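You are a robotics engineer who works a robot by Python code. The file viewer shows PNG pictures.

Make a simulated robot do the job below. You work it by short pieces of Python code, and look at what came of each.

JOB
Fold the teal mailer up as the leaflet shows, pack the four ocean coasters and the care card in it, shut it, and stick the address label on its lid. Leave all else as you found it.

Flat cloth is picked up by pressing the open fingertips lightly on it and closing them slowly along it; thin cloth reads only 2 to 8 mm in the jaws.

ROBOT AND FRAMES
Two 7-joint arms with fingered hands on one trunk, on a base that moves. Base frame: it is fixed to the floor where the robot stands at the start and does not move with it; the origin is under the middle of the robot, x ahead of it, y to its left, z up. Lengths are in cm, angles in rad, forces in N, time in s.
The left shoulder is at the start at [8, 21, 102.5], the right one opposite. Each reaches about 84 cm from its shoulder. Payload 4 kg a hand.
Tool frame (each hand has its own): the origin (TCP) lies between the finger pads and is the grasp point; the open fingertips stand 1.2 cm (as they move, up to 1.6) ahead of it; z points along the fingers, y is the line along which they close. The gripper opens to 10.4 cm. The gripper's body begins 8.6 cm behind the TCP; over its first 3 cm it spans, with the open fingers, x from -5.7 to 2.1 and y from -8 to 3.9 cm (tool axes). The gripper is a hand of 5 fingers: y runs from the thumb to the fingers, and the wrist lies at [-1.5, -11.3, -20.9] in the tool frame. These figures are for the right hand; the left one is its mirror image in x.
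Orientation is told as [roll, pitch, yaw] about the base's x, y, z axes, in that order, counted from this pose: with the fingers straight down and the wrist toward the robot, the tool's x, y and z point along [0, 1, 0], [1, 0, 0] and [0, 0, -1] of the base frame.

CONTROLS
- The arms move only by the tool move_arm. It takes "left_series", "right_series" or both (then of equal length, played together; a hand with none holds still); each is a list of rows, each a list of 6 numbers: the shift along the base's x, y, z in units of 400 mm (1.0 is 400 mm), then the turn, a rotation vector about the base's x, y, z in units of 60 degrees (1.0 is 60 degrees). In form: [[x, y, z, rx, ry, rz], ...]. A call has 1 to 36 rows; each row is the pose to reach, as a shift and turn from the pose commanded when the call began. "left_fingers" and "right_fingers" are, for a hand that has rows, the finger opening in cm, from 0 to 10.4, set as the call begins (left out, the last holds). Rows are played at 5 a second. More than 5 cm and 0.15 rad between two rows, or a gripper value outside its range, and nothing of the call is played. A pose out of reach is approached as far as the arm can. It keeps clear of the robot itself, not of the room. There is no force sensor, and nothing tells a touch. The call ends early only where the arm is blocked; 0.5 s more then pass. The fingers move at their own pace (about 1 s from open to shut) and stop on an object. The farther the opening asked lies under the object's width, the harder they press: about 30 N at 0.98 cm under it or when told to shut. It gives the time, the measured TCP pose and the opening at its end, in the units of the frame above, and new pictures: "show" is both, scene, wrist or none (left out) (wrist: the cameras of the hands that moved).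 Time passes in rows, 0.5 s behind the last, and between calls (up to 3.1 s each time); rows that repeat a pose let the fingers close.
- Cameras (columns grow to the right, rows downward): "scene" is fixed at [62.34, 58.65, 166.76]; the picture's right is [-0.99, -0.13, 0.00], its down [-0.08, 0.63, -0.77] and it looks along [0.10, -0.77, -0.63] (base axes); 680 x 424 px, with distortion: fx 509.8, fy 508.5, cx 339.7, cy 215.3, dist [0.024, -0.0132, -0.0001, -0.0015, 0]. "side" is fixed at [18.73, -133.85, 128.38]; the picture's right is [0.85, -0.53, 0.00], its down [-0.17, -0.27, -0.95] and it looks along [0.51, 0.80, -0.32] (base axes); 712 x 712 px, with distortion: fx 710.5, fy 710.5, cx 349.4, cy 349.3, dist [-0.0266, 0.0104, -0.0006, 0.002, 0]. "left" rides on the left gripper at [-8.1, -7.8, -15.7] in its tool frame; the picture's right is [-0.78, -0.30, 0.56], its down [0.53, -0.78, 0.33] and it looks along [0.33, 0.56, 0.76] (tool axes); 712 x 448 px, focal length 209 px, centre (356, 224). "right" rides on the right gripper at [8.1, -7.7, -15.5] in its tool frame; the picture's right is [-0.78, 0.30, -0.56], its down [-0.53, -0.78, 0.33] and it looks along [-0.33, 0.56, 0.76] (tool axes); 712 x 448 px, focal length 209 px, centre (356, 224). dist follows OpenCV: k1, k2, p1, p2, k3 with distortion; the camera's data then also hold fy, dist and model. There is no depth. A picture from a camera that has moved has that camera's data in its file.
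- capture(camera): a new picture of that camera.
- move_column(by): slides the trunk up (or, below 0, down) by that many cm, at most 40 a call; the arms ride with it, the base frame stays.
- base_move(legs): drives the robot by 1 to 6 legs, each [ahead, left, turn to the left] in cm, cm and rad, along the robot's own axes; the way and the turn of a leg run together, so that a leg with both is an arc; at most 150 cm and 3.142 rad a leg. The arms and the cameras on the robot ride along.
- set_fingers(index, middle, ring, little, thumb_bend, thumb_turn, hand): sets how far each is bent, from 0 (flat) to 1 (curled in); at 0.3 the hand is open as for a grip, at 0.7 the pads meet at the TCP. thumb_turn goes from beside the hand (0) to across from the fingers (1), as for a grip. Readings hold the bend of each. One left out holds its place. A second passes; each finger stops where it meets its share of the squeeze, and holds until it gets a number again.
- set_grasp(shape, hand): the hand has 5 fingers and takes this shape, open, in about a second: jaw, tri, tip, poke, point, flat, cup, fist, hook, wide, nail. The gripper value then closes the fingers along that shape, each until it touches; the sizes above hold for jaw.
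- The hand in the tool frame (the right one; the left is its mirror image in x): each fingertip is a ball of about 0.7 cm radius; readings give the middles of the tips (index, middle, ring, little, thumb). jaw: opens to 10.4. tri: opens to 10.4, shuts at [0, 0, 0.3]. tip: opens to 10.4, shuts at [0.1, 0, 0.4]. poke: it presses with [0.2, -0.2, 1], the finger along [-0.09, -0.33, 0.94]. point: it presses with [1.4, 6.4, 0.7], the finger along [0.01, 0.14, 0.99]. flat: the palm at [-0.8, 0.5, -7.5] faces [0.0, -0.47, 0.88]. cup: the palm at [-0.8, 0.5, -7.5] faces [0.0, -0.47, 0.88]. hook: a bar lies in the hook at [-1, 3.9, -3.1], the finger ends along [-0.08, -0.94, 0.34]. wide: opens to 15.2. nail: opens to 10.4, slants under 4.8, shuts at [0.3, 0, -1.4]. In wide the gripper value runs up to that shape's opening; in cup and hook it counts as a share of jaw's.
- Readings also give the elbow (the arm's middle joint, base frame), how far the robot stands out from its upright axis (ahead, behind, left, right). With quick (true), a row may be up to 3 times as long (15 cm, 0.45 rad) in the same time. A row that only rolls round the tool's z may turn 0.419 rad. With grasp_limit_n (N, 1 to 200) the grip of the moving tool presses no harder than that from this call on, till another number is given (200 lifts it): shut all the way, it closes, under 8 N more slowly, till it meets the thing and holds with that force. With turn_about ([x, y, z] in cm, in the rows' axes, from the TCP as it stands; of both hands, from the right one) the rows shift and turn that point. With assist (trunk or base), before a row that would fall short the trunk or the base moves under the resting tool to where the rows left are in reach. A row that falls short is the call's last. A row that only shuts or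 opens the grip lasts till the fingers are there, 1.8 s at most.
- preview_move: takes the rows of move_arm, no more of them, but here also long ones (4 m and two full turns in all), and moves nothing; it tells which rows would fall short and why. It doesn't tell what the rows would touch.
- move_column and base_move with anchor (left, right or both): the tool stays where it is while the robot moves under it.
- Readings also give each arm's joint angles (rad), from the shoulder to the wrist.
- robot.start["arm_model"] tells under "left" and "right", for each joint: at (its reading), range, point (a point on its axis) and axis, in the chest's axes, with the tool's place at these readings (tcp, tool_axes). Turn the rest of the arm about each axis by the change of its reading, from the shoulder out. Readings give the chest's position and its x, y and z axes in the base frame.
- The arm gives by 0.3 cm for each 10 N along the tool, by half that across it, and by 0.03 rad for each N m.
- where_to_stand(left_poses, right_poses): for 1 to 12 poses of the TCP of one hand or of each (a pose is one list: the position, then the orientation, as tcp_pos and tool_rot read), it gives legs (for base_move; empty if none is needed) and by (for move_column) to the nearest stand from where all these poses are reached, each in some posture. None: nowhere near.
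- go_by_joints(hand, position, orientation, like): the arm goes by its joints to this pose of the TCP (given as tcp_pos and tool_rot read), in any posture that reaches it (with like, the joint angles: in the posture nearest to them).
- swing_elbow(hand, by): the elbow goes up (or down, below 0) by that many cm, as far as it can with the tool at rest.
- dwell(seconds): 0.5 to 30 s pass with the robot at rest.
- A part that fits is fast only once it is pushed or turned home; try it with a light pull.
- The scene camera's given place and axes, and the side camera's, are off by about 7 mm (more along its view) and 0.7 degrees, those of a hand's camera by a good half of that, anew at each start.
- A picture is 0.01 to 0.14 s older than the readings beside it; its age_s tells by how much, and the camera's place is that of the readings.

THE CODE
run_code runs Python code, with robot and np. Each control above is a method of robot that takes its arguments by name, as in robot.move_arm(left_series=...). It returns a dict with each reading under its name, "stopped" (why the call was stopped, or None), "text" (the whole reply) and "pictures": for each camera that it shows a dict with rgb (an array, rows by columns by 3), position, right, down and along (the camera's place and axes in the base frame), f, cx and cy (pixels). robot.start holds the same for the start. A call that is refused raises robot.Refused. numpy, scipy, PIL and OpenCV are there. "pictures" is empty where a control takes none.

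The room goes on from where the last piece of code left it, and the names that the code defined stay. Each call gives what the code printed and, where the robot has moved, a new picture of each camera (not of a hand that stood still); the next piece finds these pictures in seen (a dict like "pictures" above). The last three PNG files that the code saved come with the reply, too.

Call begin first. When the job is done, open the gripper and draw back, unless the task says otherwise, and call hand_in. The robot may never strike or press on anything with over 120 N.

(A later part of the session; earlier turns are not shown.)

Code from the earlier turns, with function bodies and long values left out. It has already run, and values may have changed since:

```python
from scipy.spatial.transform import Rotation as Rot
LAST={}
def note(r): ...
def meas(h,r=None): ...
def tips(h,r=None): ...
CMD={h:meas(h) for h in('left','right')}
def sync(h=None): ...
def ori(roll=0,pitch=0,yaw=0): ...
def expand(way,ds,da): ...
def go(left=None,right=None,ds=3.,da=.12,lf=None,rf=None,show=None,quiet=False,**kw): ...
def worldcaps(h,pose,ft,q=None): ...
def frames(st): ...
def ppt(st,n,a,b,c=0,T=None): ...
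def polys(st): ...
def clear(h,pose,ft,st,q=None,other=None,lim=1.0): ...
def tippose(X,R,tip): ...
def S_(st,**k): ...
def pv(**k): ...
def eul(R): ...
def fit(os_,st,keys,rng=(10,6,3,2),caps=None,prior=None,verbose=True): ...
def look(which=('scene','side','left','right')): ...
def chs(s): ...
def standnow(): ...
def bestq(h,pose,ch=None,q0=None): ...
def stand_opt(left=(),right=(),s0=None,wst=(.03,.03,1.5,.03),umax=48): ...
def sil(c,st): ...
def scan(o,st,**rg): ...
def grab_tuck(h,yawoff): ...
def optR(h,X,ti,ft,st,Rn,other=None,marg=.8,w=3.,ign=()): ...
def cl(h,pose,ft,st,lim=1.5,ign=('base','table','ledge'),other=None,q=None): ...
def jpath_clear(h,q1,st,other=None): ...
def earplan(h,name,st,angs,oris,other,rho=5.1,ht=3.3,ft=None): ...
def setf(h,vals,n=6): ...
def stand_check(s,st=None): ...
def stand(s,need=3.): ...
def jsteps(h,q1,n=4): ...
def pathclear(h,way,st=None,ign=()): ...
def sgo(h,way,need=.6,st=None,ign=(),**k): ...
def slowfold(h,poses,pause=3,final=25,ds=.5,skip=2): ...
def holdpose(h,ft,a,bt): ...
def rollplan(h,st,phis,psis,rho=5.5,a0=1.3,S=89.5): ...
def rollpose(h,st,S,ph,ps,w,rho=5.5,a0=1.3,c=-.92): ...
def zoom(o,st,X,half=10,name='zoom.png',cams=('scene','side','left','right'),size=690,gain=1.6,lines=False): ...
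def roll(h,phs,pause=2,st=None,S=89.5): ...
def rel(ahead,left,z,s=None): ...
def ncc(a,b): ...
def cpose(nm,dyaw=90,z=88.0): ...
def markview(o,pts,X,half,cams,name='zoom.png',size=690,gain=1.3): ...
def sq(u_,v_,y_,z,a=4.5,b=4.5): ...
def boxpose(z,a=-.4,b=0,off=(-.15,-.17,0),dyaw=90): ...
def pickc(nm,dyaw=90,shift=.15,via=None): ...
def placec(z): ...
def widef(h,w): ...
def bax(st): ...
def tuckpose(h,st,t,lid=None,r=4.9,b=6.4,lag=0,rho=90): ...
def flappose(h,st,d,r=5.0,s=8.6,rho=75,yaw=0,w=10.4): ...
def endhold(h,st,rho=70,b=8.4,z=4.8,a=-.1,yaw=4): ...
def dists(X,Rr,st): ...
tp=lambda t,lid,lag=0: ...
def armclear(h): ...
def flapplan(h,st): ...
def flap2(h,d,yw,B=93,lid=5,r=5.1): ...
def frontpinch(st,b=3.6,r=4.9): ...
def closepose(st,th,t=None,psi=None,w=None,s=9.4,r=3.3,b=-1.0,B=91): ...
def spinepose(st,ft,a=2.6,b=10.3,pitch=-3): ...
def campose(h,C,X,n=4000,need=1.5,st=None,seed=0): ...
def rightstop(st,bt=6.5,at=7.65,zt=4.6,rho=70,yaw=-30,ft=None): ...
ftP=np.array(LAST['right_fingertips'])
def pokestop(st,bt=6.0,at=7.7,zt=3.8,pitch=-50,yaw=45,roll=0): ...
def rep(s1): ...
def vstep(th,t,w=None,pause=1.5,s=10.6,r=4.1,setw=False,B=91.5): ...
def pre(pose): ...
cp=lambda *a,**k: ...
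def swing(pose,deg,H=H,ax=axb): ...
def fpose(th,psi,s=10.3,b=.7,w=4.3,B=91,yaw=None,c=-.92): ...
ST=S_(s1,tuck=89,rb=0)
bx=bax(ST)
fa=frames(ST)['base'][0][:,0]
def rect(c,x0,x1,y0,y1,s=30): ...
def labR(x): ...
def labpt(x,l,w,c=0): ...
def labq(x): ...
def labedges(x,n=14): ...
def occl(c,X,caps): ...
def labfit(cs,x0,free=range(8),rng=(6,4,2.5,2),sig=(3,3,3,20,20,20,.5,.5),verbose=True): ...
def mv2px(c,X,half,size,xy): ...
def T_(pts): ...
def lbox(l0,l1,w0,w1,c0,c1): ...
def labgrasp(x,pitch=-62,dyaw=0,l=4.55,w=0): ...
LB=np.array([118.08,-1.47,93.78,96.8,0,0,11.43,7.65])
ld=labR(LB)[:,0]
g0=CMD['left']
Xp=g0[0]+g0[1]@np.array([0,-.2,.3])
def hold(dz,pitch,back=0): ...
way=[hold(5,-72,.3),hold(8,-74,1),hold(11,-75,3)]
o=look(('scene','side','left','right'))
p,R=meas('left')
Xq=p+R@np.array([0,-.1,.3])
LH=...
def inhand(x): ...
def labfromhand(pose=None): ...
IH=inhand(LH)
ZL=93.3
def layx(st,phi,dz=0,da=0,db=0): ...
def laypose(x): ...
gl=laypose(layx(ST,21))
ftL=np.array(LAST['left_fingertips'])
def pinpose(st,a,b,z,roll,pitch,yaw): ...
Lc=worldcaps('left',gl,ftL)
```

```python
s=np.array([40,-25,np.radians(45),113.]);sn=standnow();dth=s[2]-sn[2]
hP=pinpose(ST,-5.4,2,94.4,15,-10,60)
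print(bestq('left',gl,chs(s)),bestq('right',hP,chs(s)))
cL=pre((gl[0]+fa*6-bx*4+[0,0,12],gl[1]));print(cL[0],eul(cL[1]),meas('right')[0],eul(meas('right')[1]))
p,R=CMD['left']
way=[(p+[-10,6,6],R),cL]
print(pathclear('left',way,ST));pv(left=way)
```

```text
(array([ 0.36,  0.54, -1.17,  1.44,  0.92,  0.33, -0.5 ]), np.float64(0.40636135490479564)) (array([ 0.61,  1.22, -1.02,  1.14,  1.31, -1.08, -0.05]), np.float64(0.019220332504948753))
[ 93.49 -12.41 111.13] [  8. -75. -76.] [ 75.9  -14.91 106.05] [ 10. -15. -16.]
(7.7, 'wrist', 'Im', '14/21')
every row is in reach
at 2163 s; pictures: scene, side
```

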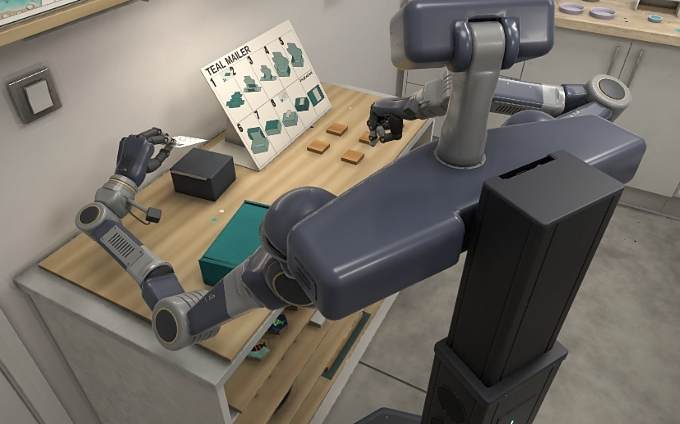

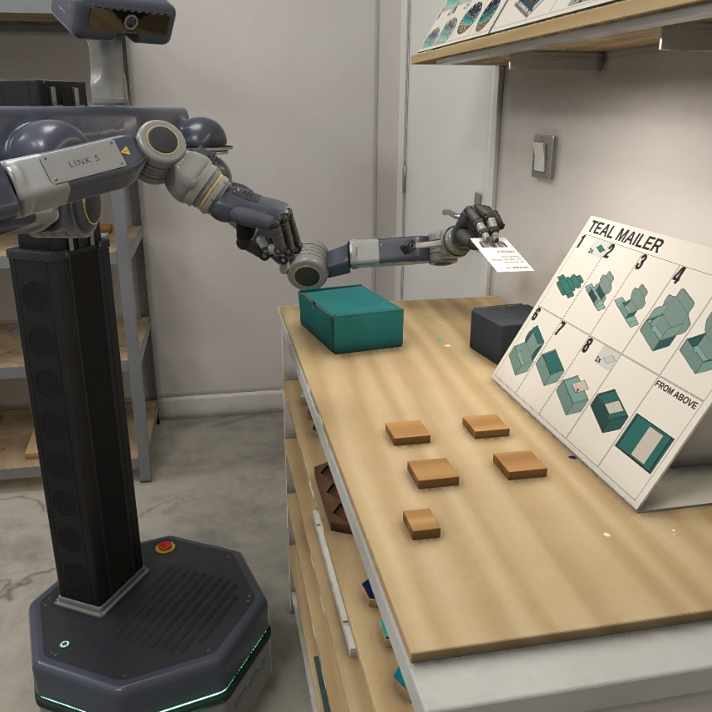

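```python
note(robot.move_column(by=10));sync();print(armclear('left'))
p,R=CMD['right'];sgo('right',[(p+[-2,-8,0],R)],st=ST)
sn=standnow();cL=pre((gl[0]+fa*6-bx*4+[0,0,12],gl[1]))
def armST(h): return [x for x in clear(h,meas(h),LAST[h+'_fingertips'],ST,LAST[h+'_joint angles'],None,12) if x[1] in('fore','upper','wrist','cam')][:2]
p,R=CMD['left'];pts_=expand({'left':[(p+[-10,3,3],R),cL]},6,.3)['left']
for P_ in pts_:
    go(left=P_,ds=1.5,quiet=True);a_=armST('left');print(P_[0].round(0),a_)
    if a_ and a_[0][0]<4: raise RuntimeError('near')
print(LAST['left_joint angles'],LAST['left_gripper_width']);print(stand_check(s))
```

```text
[]
[112.   8. 117.] [(11.11, 'upper', 'table'), (11.5, 'upper', 'ledge')]
[107.   9. 118.] [(9.41, 'upper', 'ledge'), (9.5, 'upper', 'table')]
[104.   5. 119.] [(8.04, 'upper', 'table'), (8.29, 'upper', 'ledge')]
[102.   0. 119.] [(7.44, 'upper', 'table'), (7.88, 'upper', 'ledge')]
[ 99.  -4. 120.] [(6.93, 'upper', 'table'), (7.55, 'upper', 'ledge')]
[ 96.  -8. 120.] [(7.74, 'upper', 'table'), (8.43, 'upper', 'ledge')]
[ 94. -12. 121.] [(5.61, 'fore', 'Sm'), (5.76, 'fore', 'Pm')]
[0.297, 0.435, -0.698, 1.848, 0.843, -0.223, -0.494] 0.0
(3.8, 'left', 'upper', 'F')
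at 2176 s; pictures: scene, right, left, side
```

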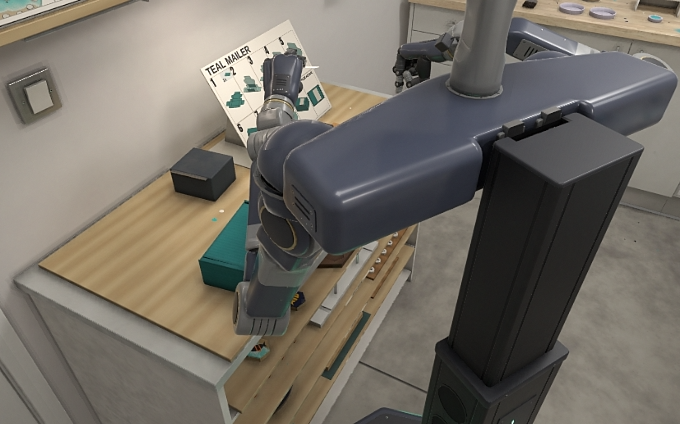

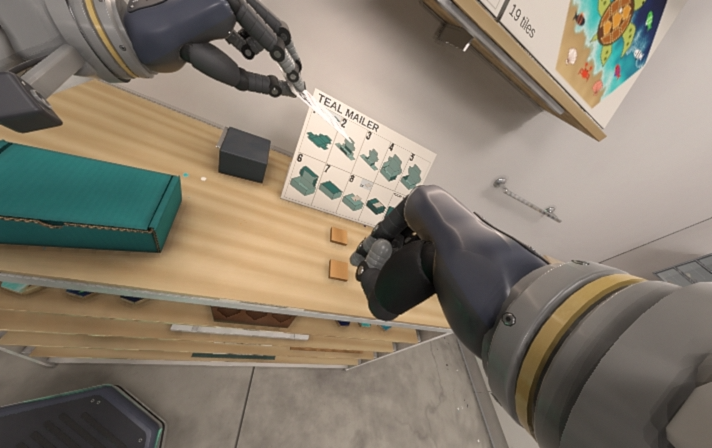

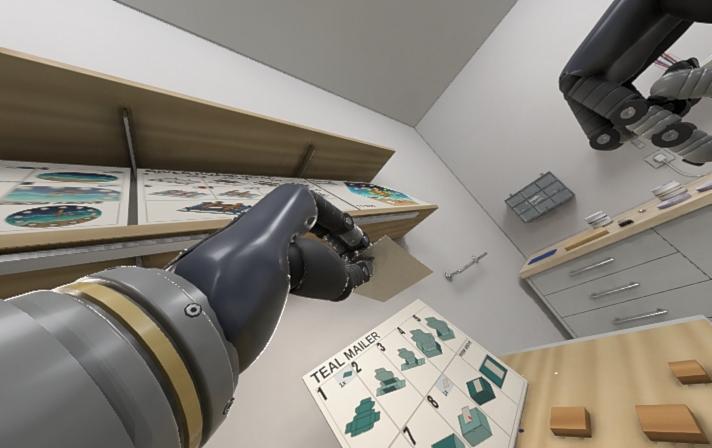

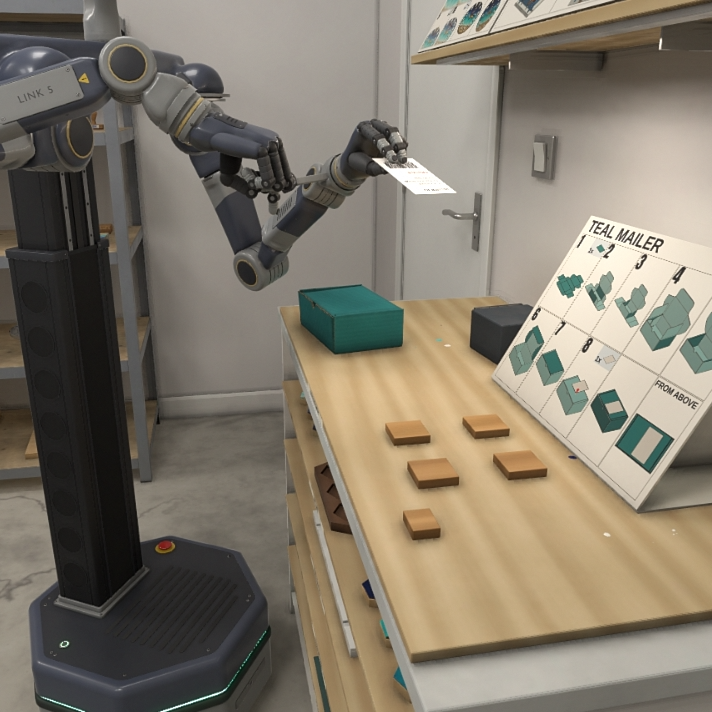

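```python
sn=standnow();stand([37.5,19,sn[2],sn[3]])
stand(s,need=5)
print(meas('left')[0],meas('right')[0],LAST['left_gripper_width'],armST('left'),armST('right'))
o=look();LH=labfit(list(o.values()),labfromhand(),free=range(6));print(labfromhand().round(2))
s1=fit(o,ST,['u','v','yaw','lid'],rng=(3,2))
```

```text
sweep (5.6, 'left', 'fore', 'Sm')
stand now [37.2  18.72] -31.4 125.0
sweep (10.3, 'left', 'upper', 'table')
stand now [ 39.82 -24.79] 44.7 113.0
[ 81.36  12.6  108.95] [ 87.02  -9.13 103.86] 0.0 [] []
label [  85.56   13.24  107.14 -171.74  -21.45    1.34   11.43    7.65] med 0.15 [37, 0, 2, 39]
[  85.69   13.34  107.23 -170.93  -20.97    0.01   11.43    7.65]
u=91.6(0.0) v=12.3(0.0) yaw=-170.4(0.1) lid=88.5(0.1) | med 0.52 n 763
at 2186 s; pictures: scene, right, left, side
```

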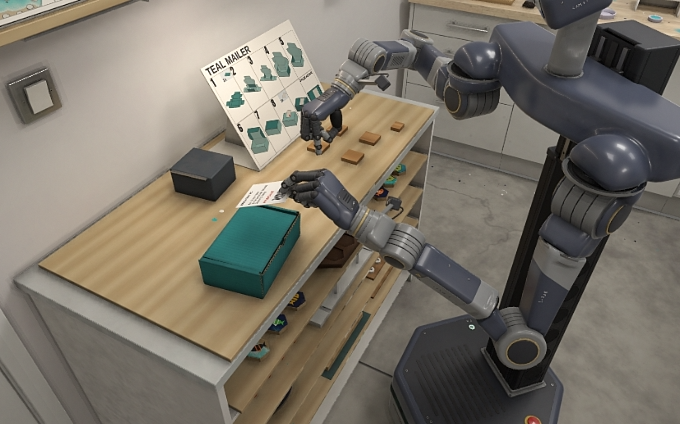

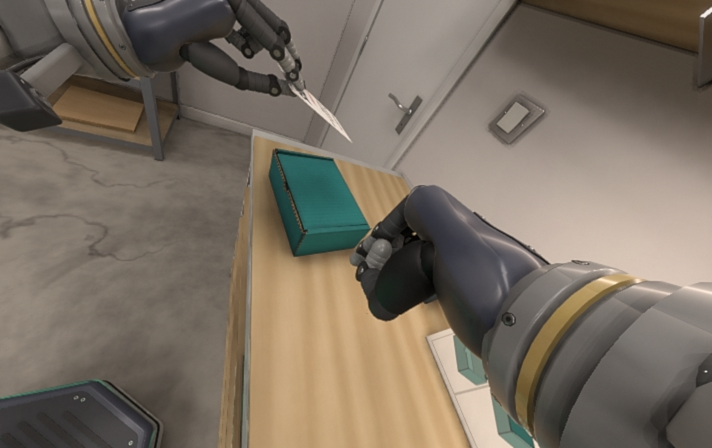

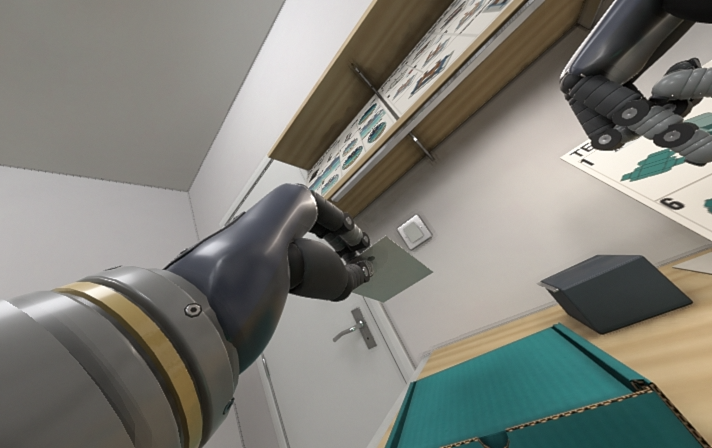

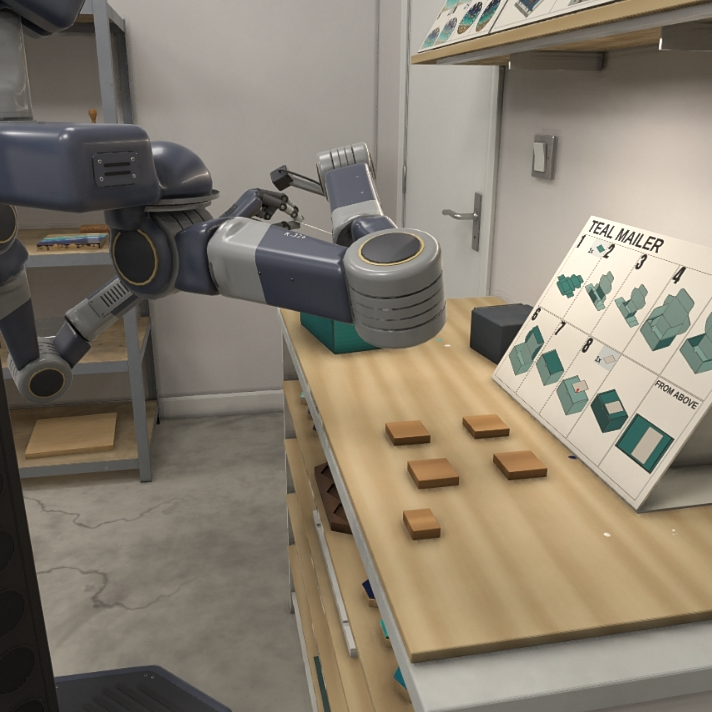

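```python
ST=S_(s1);bx=bax(ST);fa=frames(ST)['base'][0][:,0];yb=ST['yaw']+180
way=[laypose(layx(ST,21,7)),laypose(layx(ST,21,2.5))]
print(pathclear('left',way,ST));sgo('left',way,st=ST,ds=1,quiet=False);print(armST('left'))
way=[(hP[0]+bx*6-fa*2+[0,0,11],hP[1]),(hP[0]+bx*1-fa*2.5+[0,0,7],hP[1])]
print(pathclear('right',way,ST));sgo('right',way,st=ST,ds=2,quiet=False);print(armST('right'))
try: note(robot.swing_elbow(hand='right',by=8));sync('right')
except Exception as e: print(e)
o=look();LH=labfit([o['scene'],o['right']],labfromhand(),free=range(6));print(labfromhand().round(2))
s1=fit(o,ST,['u','v','yaw','lid','B'],rng=(3,2))
def labrel(x,st):
    Rb,tb=frames(st)['base'];print('corners (a,b,z)',np.c_[((labq(x)-tb)@Rb)[:,:2],labq(x)[:,2]].round(2).tolist(),'centre',((np.array(x[:3])-tb)@Rb)[:2].round(2),'dyaw %.1f'%((x[3]-st['yaw']+180)%360-180))
labrel(LH,s1)
markview(o,[labq(LH),polys(s1)['lid'],labq(layx(s1,0))],ppt(ST,'base',0,1)+[0,0,8],12,['scene','side','left','right'])
```

```text
(4.4, 'm4', 'F', '8/8')
left tcp [88.02  9.61 99.52] err [ 0.02  0.03 -0.06] rot err 0.1 w 0.0 q [0.237, 0.468, -0.932, 1.508, 0.728, 0.192, -0.408]
[(9.65, 'wrist', 'table'), (10.17, 'wrist', 'ledge')]
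(7.5, 't0', 'B', '15/15')
right tcp [100.03  10.65 101.66] err [-0.1   0.07  0.03] rot err 0.2 w 0.01 q [0.654, 1.543, -1.255, 1.021, 1.7, -1.023, -0.079]
[(8.21, 'fore', 'leaf'), (10.66, 'wrist', 'leaf')]
label [  92.15   10.65   97.7  -169.37  -21.88    0.62   11.43    7.65] med 0.24 [39, 45]
[  92.33   10.43   97.78 -170.6   -21.09    0.05   11.43    7.65]
u=91.6(0.0) v=12.4(0.0) yaw=-170.4(0.1) lid=88.1(0.2) B=91.0(0.2) | med 0.46 n 864
corners (a,b,z) [[4.97, 5.73, 99.87], [5.14, -1.92, 99.79], [-5.46, -2.1, 95.54], [-5.63, 5.54, 95.61]] centre [-0.25  1.81] dyaw 1.0
at 2196 s; pictures: scene, right, left, side, zoom.png
```

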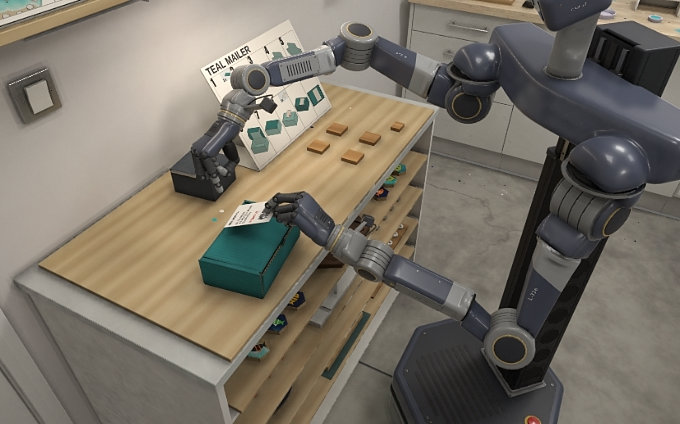

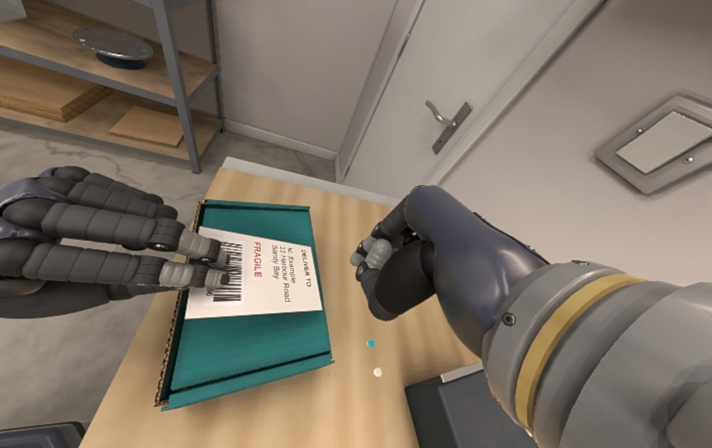

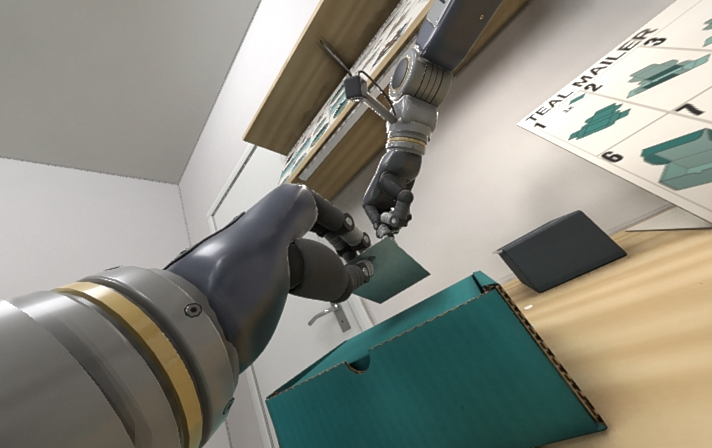

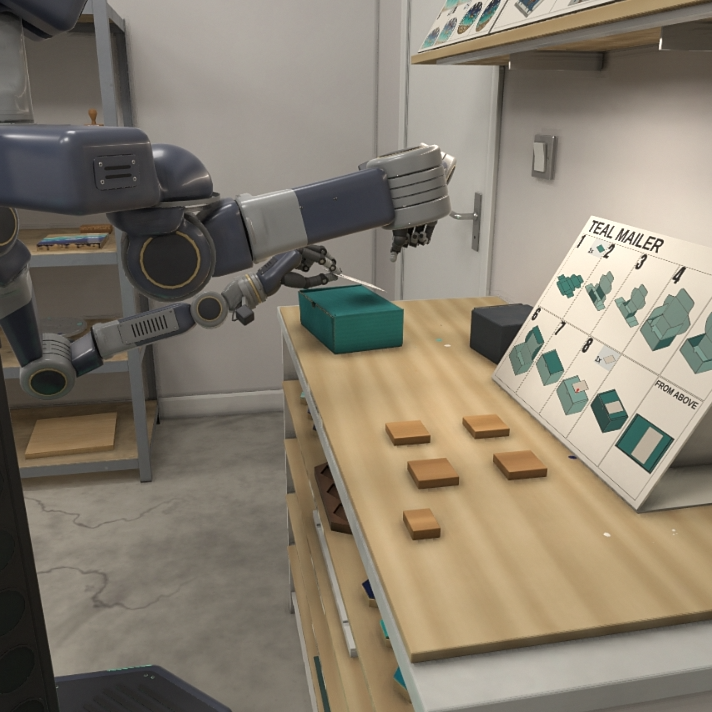

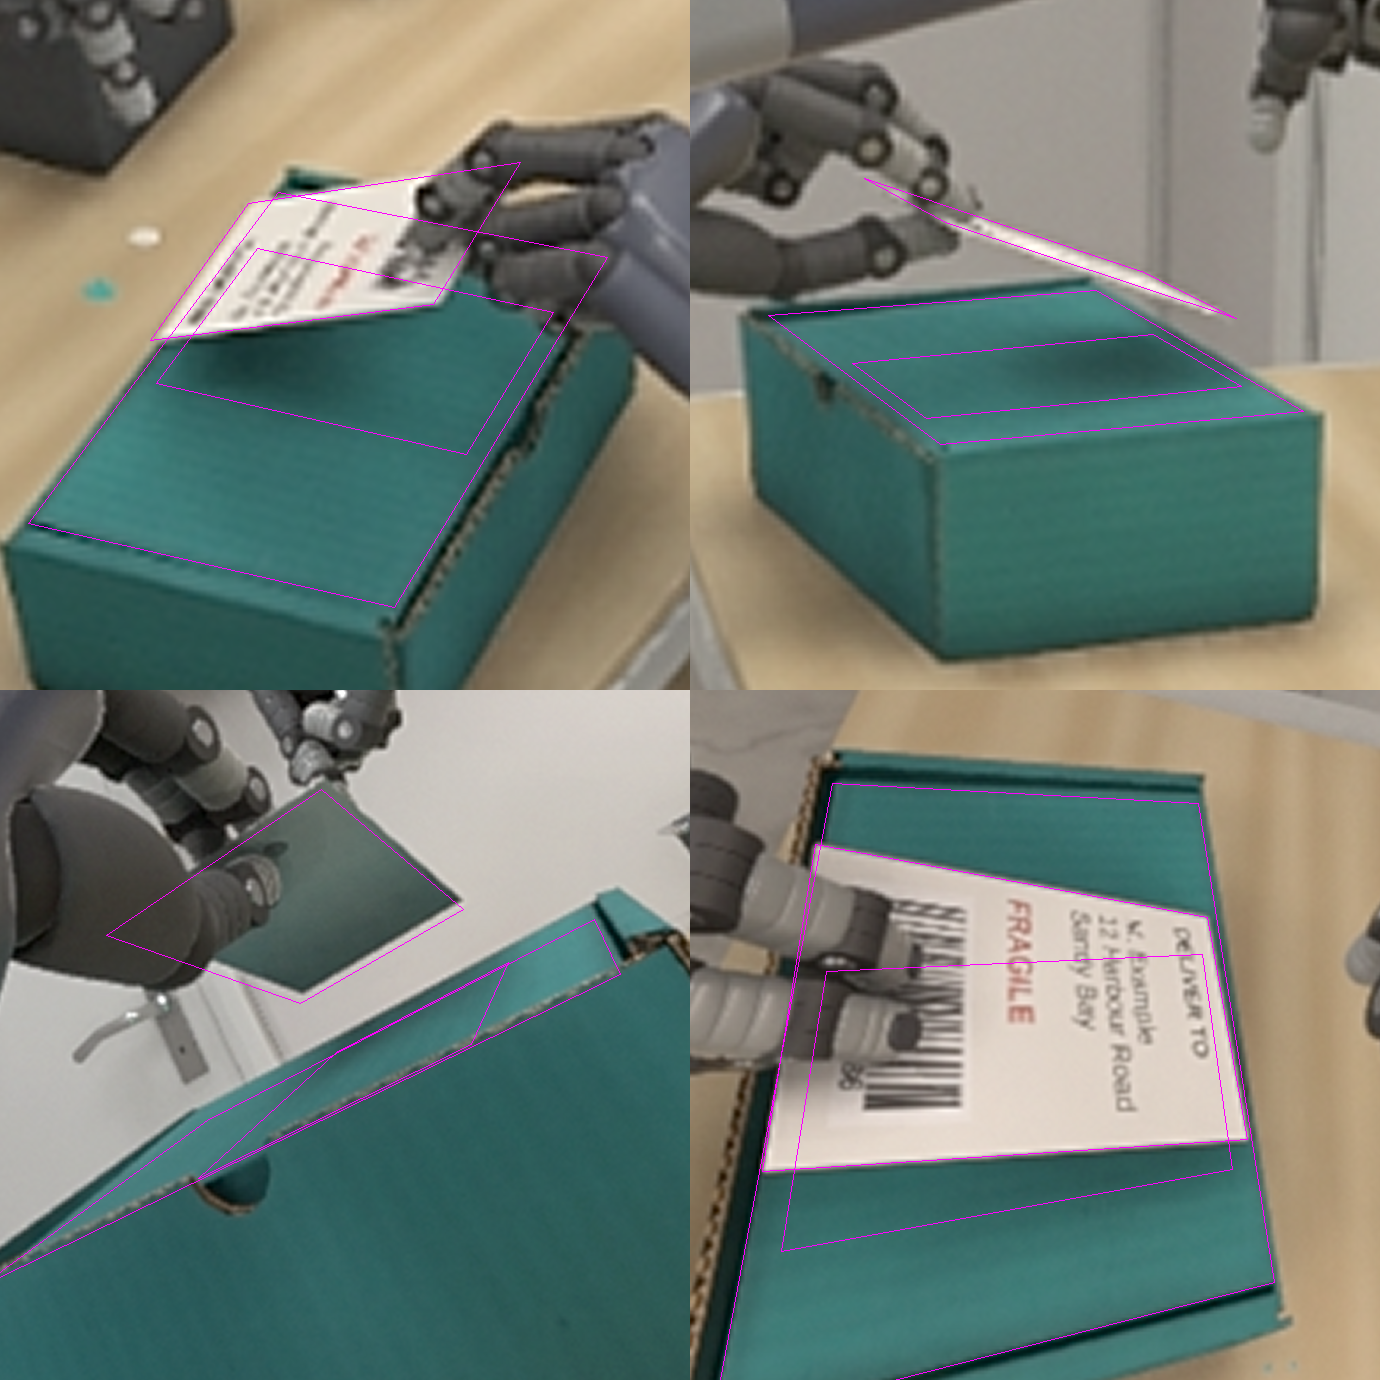

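```python
ST=S_(s1);IH=inhand(LH)
go(left=[laypose(layx(ST,19,1.8)),laypose(layx(ST,18,.6))],ds=.4,da=.03);print(armST('left'),cl('left',meas('left'),ftL,ST,lim=3,ign=()))
o=look();LH=labfit([o['scene'],o['right']],labfromhand(),free=range(6));print(labfromhand().round(2))
s1=fit(o,ST,['u','v','yaw','lid','B'],rng=(3,2));labrel(LH,s1)
markview(o,[labq(layx(s1,0))],ppt(ST,'base',0,1)+[0,0,8],10,['scene','side','left','right'])
```

```text
left tcp [87.98  9.58 97.18] err [0.04 0.04 0.  ] rot err 0.1 w 0.03 q [0.335, 0.52, -1.127, 1.403, 0.656, 0.405, -0.265]
[(7.21, 'wrist', 'table'), (7.6, 'wrist', 'ledge')] m4/lid:1.9 m4/tuck:1.9 m4/F:1.9 t4/lid:2.0 t4/tuck:2.0 t4/F:2.2 m2/F:2.4 t2/F:2.4
label [  92.31   10.42   95.69 -172.28  -18.69   -1.37   11.43    7.65] med 0.23 [39, 46]
[  92.26   10.51   95.67 -170.43  -17.92    0.05   11.43    7.65]
u=91.6(0.0) v=12.4(0.0) yaw=-170.4(0.1) lid=88.5(0.2) B=91.0(0.2) | med 0.48 n 724
corners (a,b,z) [[5.2, 5.76, 97.43], [4.89, -1.88, 97.61], [-5.93, -1.53, 93.94], [-5.62, 6.11, 93.77]] centre [-0.37  2.12] dyaw -1.9
at 2197 s; pictures: scene, left, side, zoom.png
```

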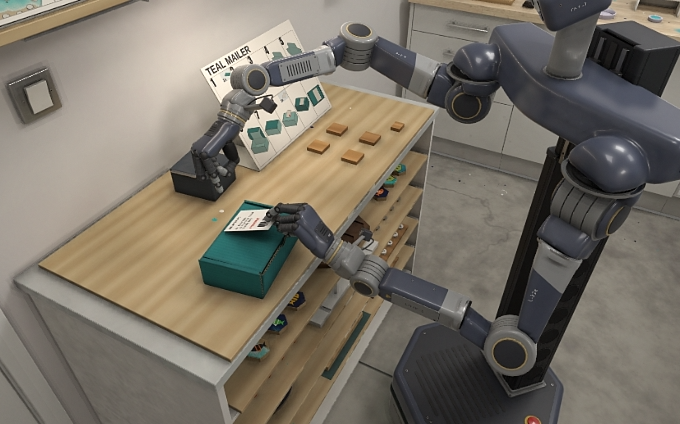

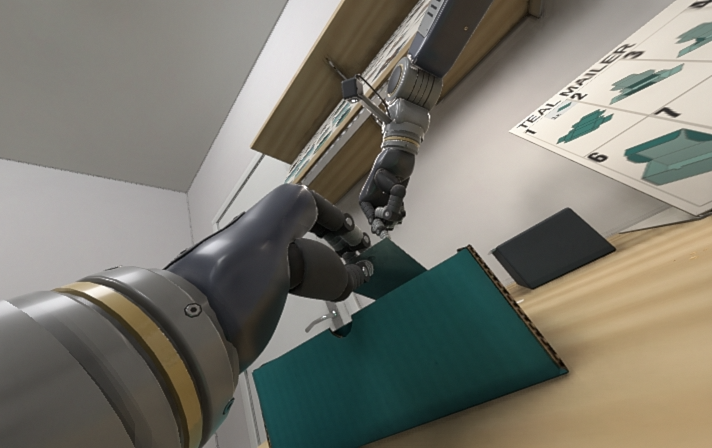

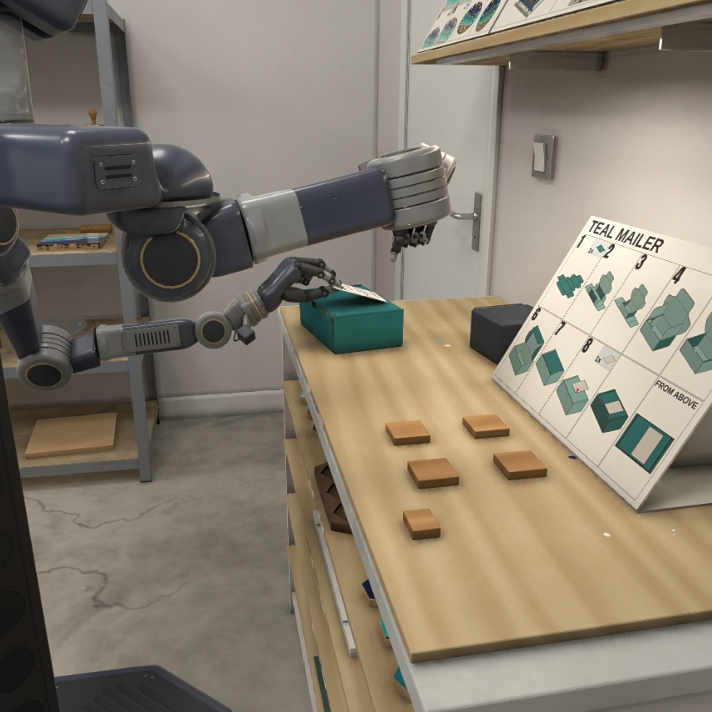

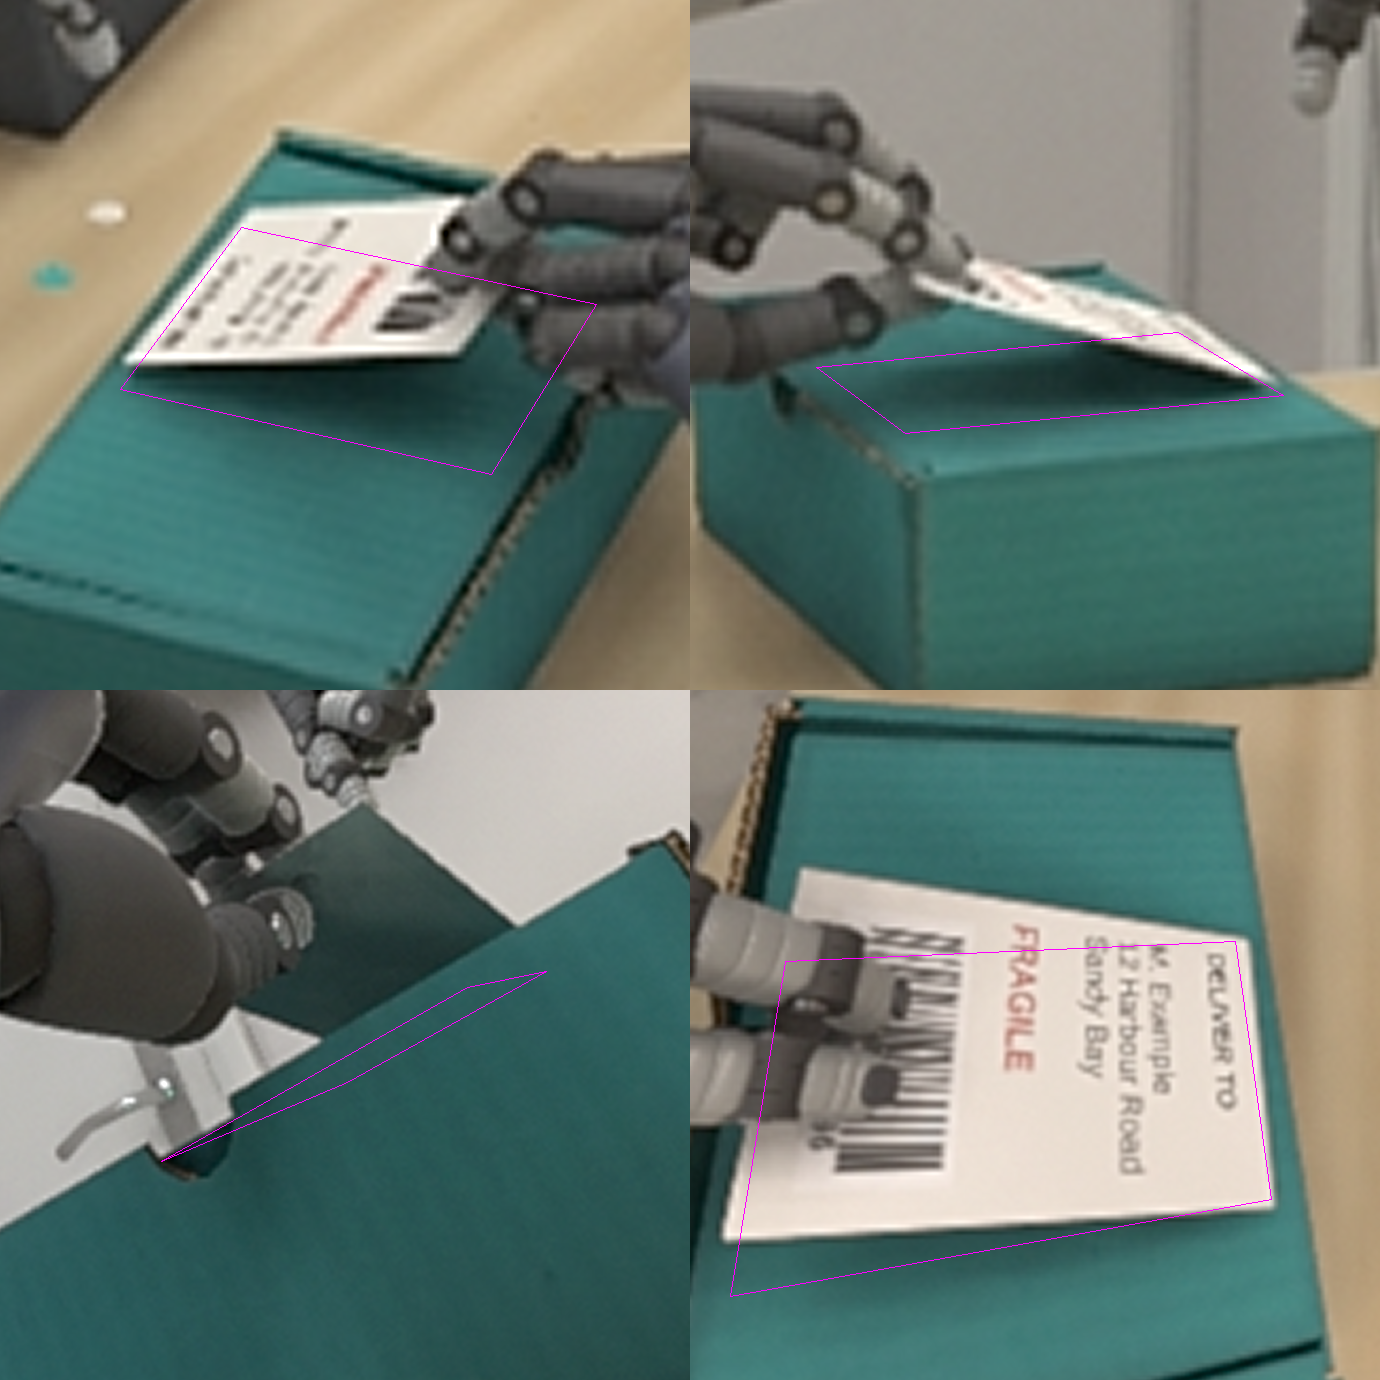

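```python
IH=inhand(LH)
go(left=[laypose(layx(ST,18,.55))],ds=.3,da=.02,quiet=True)
for k in range(2):
    o=look(('scene','right','side'));LH=labfit([o['scene'],o['right'],o['side']],labfromhand(),free=range(6));labrel(LH,ST);print(LAST['left_fingertips'])
    if k==0: note(robot.dwell(seconds=2))
```

```text
label [  92.22   10.49   95.52 -170.53  -17.74   -0.39   11.43    7.65] med 0.25 [39, 45, 38]
corners (a,b,z) [[5.17, 5.79, 97.24], [5.13, -1.86, 97.29], [-5.76, -1.83, 93.81], [-5.72, 5.82, 93.76]] centre [-0.3   1.98] dyaw -0.1
[[-0.92, 0.49, 0.43], [0.88, 0.4, 0.44], [2.42, -0.4, -6.46], [3.66, -0.6, -7.13], [-0.04, -0.62, 0.27]]
label [  92.26   10.53   95.55 -170.5   -17.85   -0.15   11.43    7.65] med 0.24 [39, 45, 37]
corners (a,b,z) [[5.12, 5.76, 97.29], [5.1, -1.89, 97.31], [-5.78, -1.86, 93.81], [-5.76, 5.79, 93.79]] centre [-0.33  1.95] dyaw -0.1
[[-0.92, 0.49, 0.43], [0.88, 0.4, 0.44], [2.42, -0.4, -6.46], [3.66, -0.6, -7.13], [-0.04, -0.62, 0.27]]
at 2200 s; pictures: scene, left, side
```

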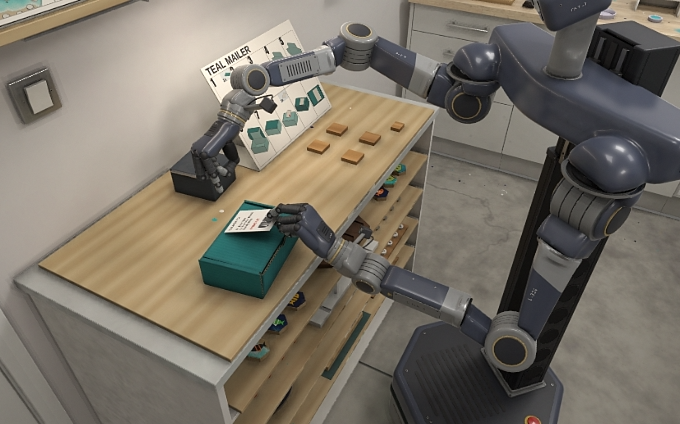

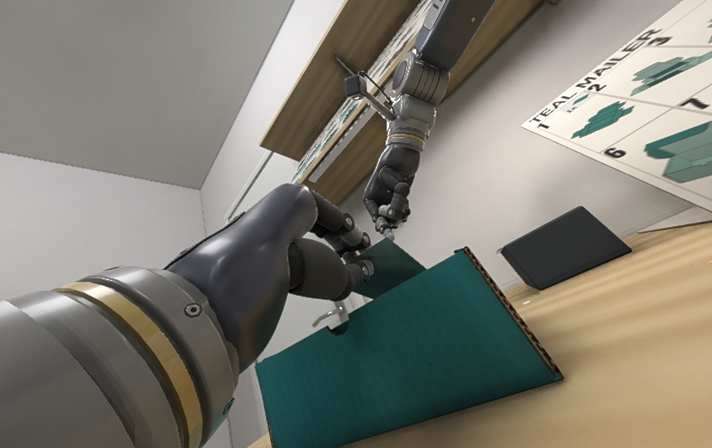

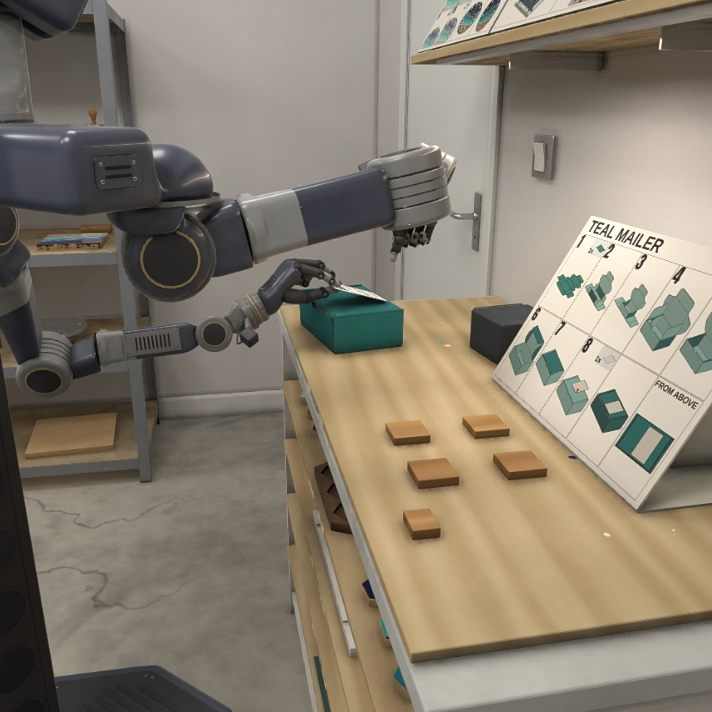

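```python
p,R=CMD['left'];go(left=(p+[0,0,-.62],R),ds=.15,quiet=True)
hP=pinpose(ST,-5.3,2,95.0,15,-10,60)
way=[(hP[0]-fa*1+[0,0,3],hP[1]),hP]
print(pathclear('right',way,ST));sgo('right',way,st=ST,ds=.8,need=.5,quiet=False);print(armST('right'))
o=look();LH=labfit([o['scene'],o['right'],o['side']],labfromhand(),free=range(6));labrel(LH,ST)
Rb,tb=frames(ST)['base'];print(((tips('right')[0]-tb)@Rb).round(2),tips('right')[0])
markview(o,[labq(layx(ST,0))],ppt(ST,'base',-1,2)+[0,0,8],9,['scene','side','left','right'])
```

```text
(0.9, 't0', 'lid', '4/4')
right tcp [97.29 11.31 95.31] err [-0.11  0.13  0.08] rot err 0.2 w 0.01 q [0.688, 1.693, -1.763, 1.143, 2.119, -0.642, -0.134]
[(9.28, 'fore', 'leaf'), (11.54, 'wrist', 'Pp')]
label [  92.22   10.41   95.08 -169.08  -15.97    0.12   11.43    7.65] med 0.06 [38, 33, 37]
corners (a,b,z) [[5.12, 6.01, 96.66], [5.3, -1.64, 96.64], [-5.68, -1.89, 93.5], [-5.86, 5.76, 93.51]] centre [-0.28  2.06] dyaw 1.3
[-5.25  1.81  8.91] [97.09 11.49 95.06]
at 2204 s; pictures: scene, right, left, side, zoom.png
```

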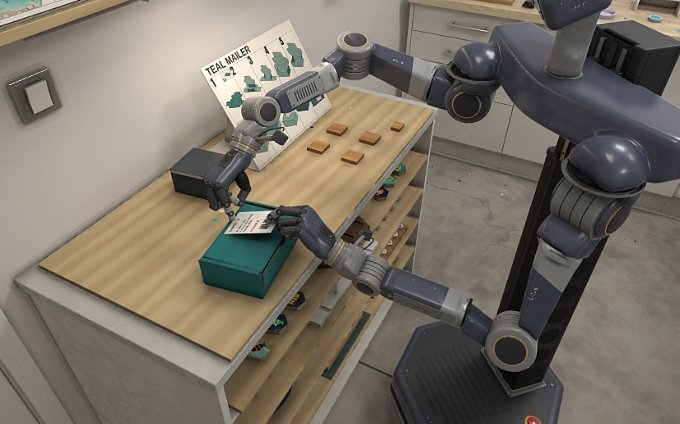

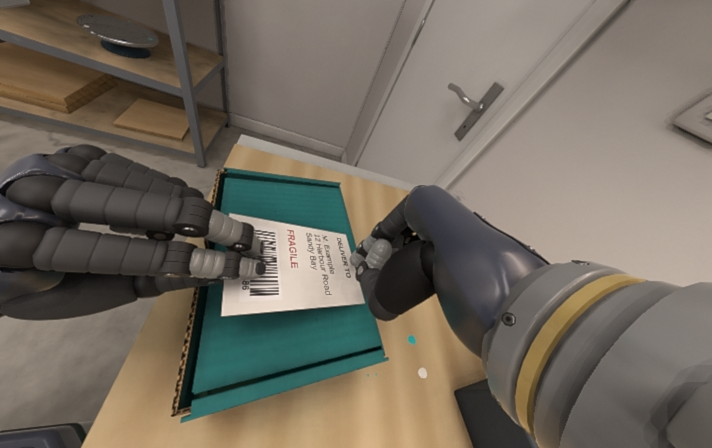

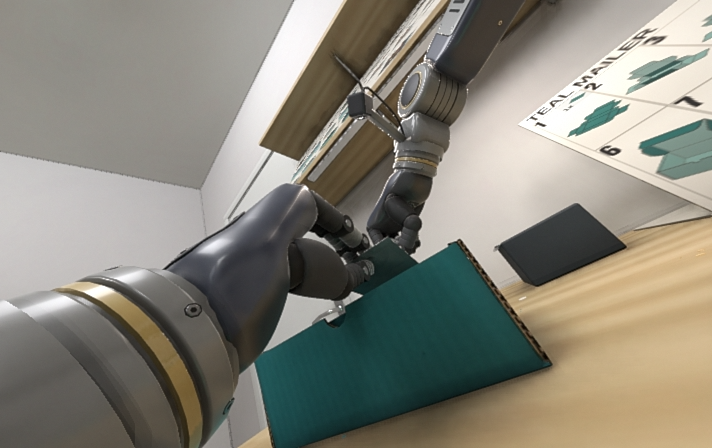

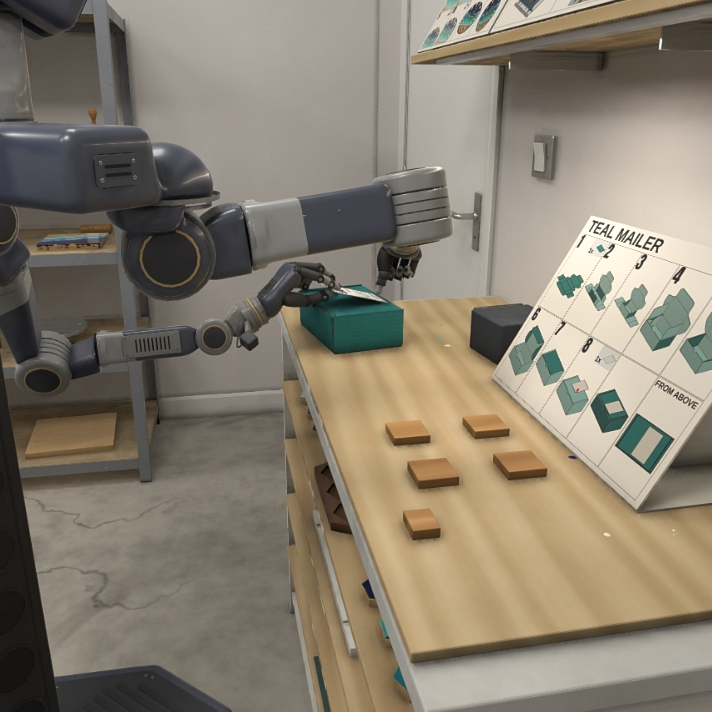

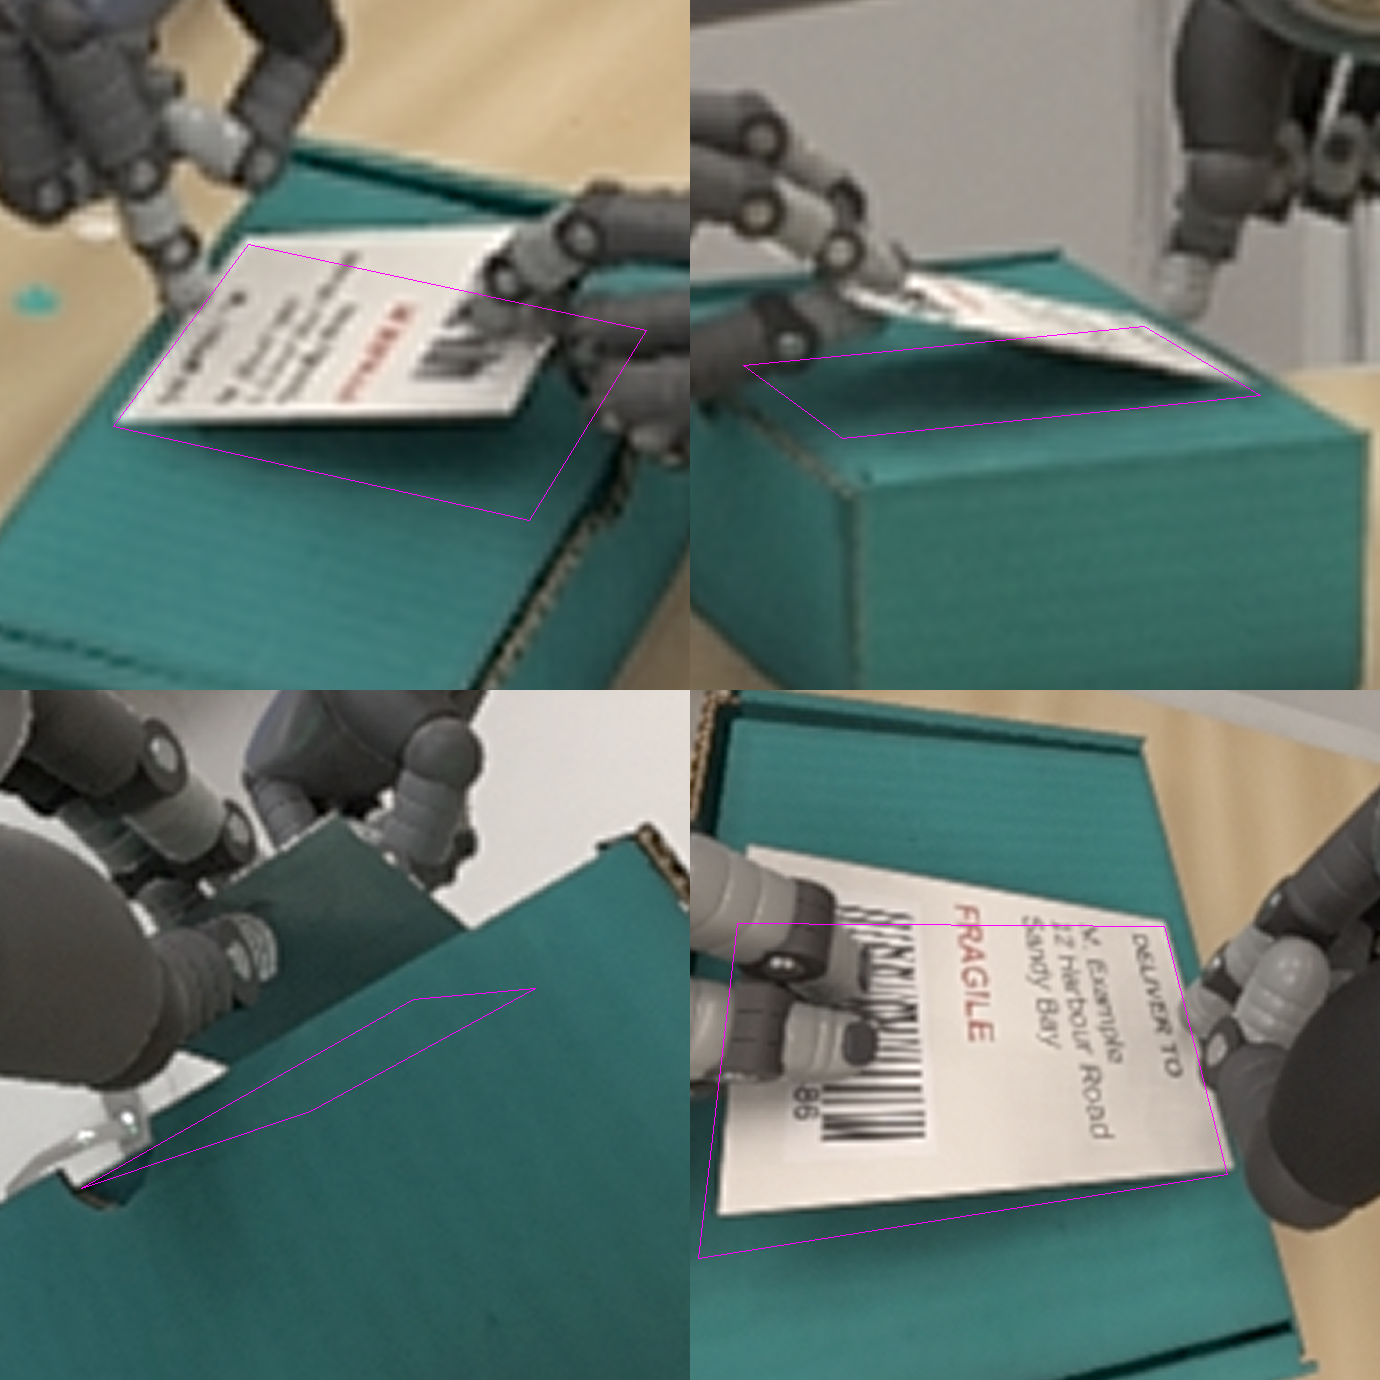

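```python
p,R=CMD['left'];go(left=(p-bx*.15,R),ds=.1,quiet=True)
e0=None
for z in (94.85,94.7,94.6,94.5,94.4,94.3):
    hP=pinpose(ST,-5.15,2.15,z,15,-10,60);go(right=hP,ds=.1,quiet=True)
    e=meas('right')[0]-hP[0];print(z,e.round(2),tips('right')[0].round(2),LAST['right_fingertips'][0])
    if e0 is None:e0=e[2]
    if e[2]-e0>.1:break
o=look();LH=labfit([o['scene'],o['right'],o['side']],LH,free=range(6));labrel(LH,ST)
markview(o,[labq(layx(ST,0))],ppt(ST,'base',-1,2)+[0,0,8],9,['scene','side','left','right'])
```

```text
94.85 [ 0.03  0.12 -0.02] [97.1  11.3  94.81] [0.18, 0.05, 0.32]
94.7 [-0.    0.13  0.13] [97.07 11.31 94.81] [0.18, 0.05, 0.32]
label [  92.14   10.73   95.05 -168.81  -15.72   -0.25   11.43    7.65] med 0.24 [37, 34, 40]
corners (a,b,z) [[5.14, 5.71, 96.58], [5.35, -1.94, 96.61], [-5.65, -2.24, 93.51], [-5.85, 5.41, 93.48]] centre [-0.25  1.74] dyaw 1.6
at 2206 s; pictures: scene, side, zoom.png
```

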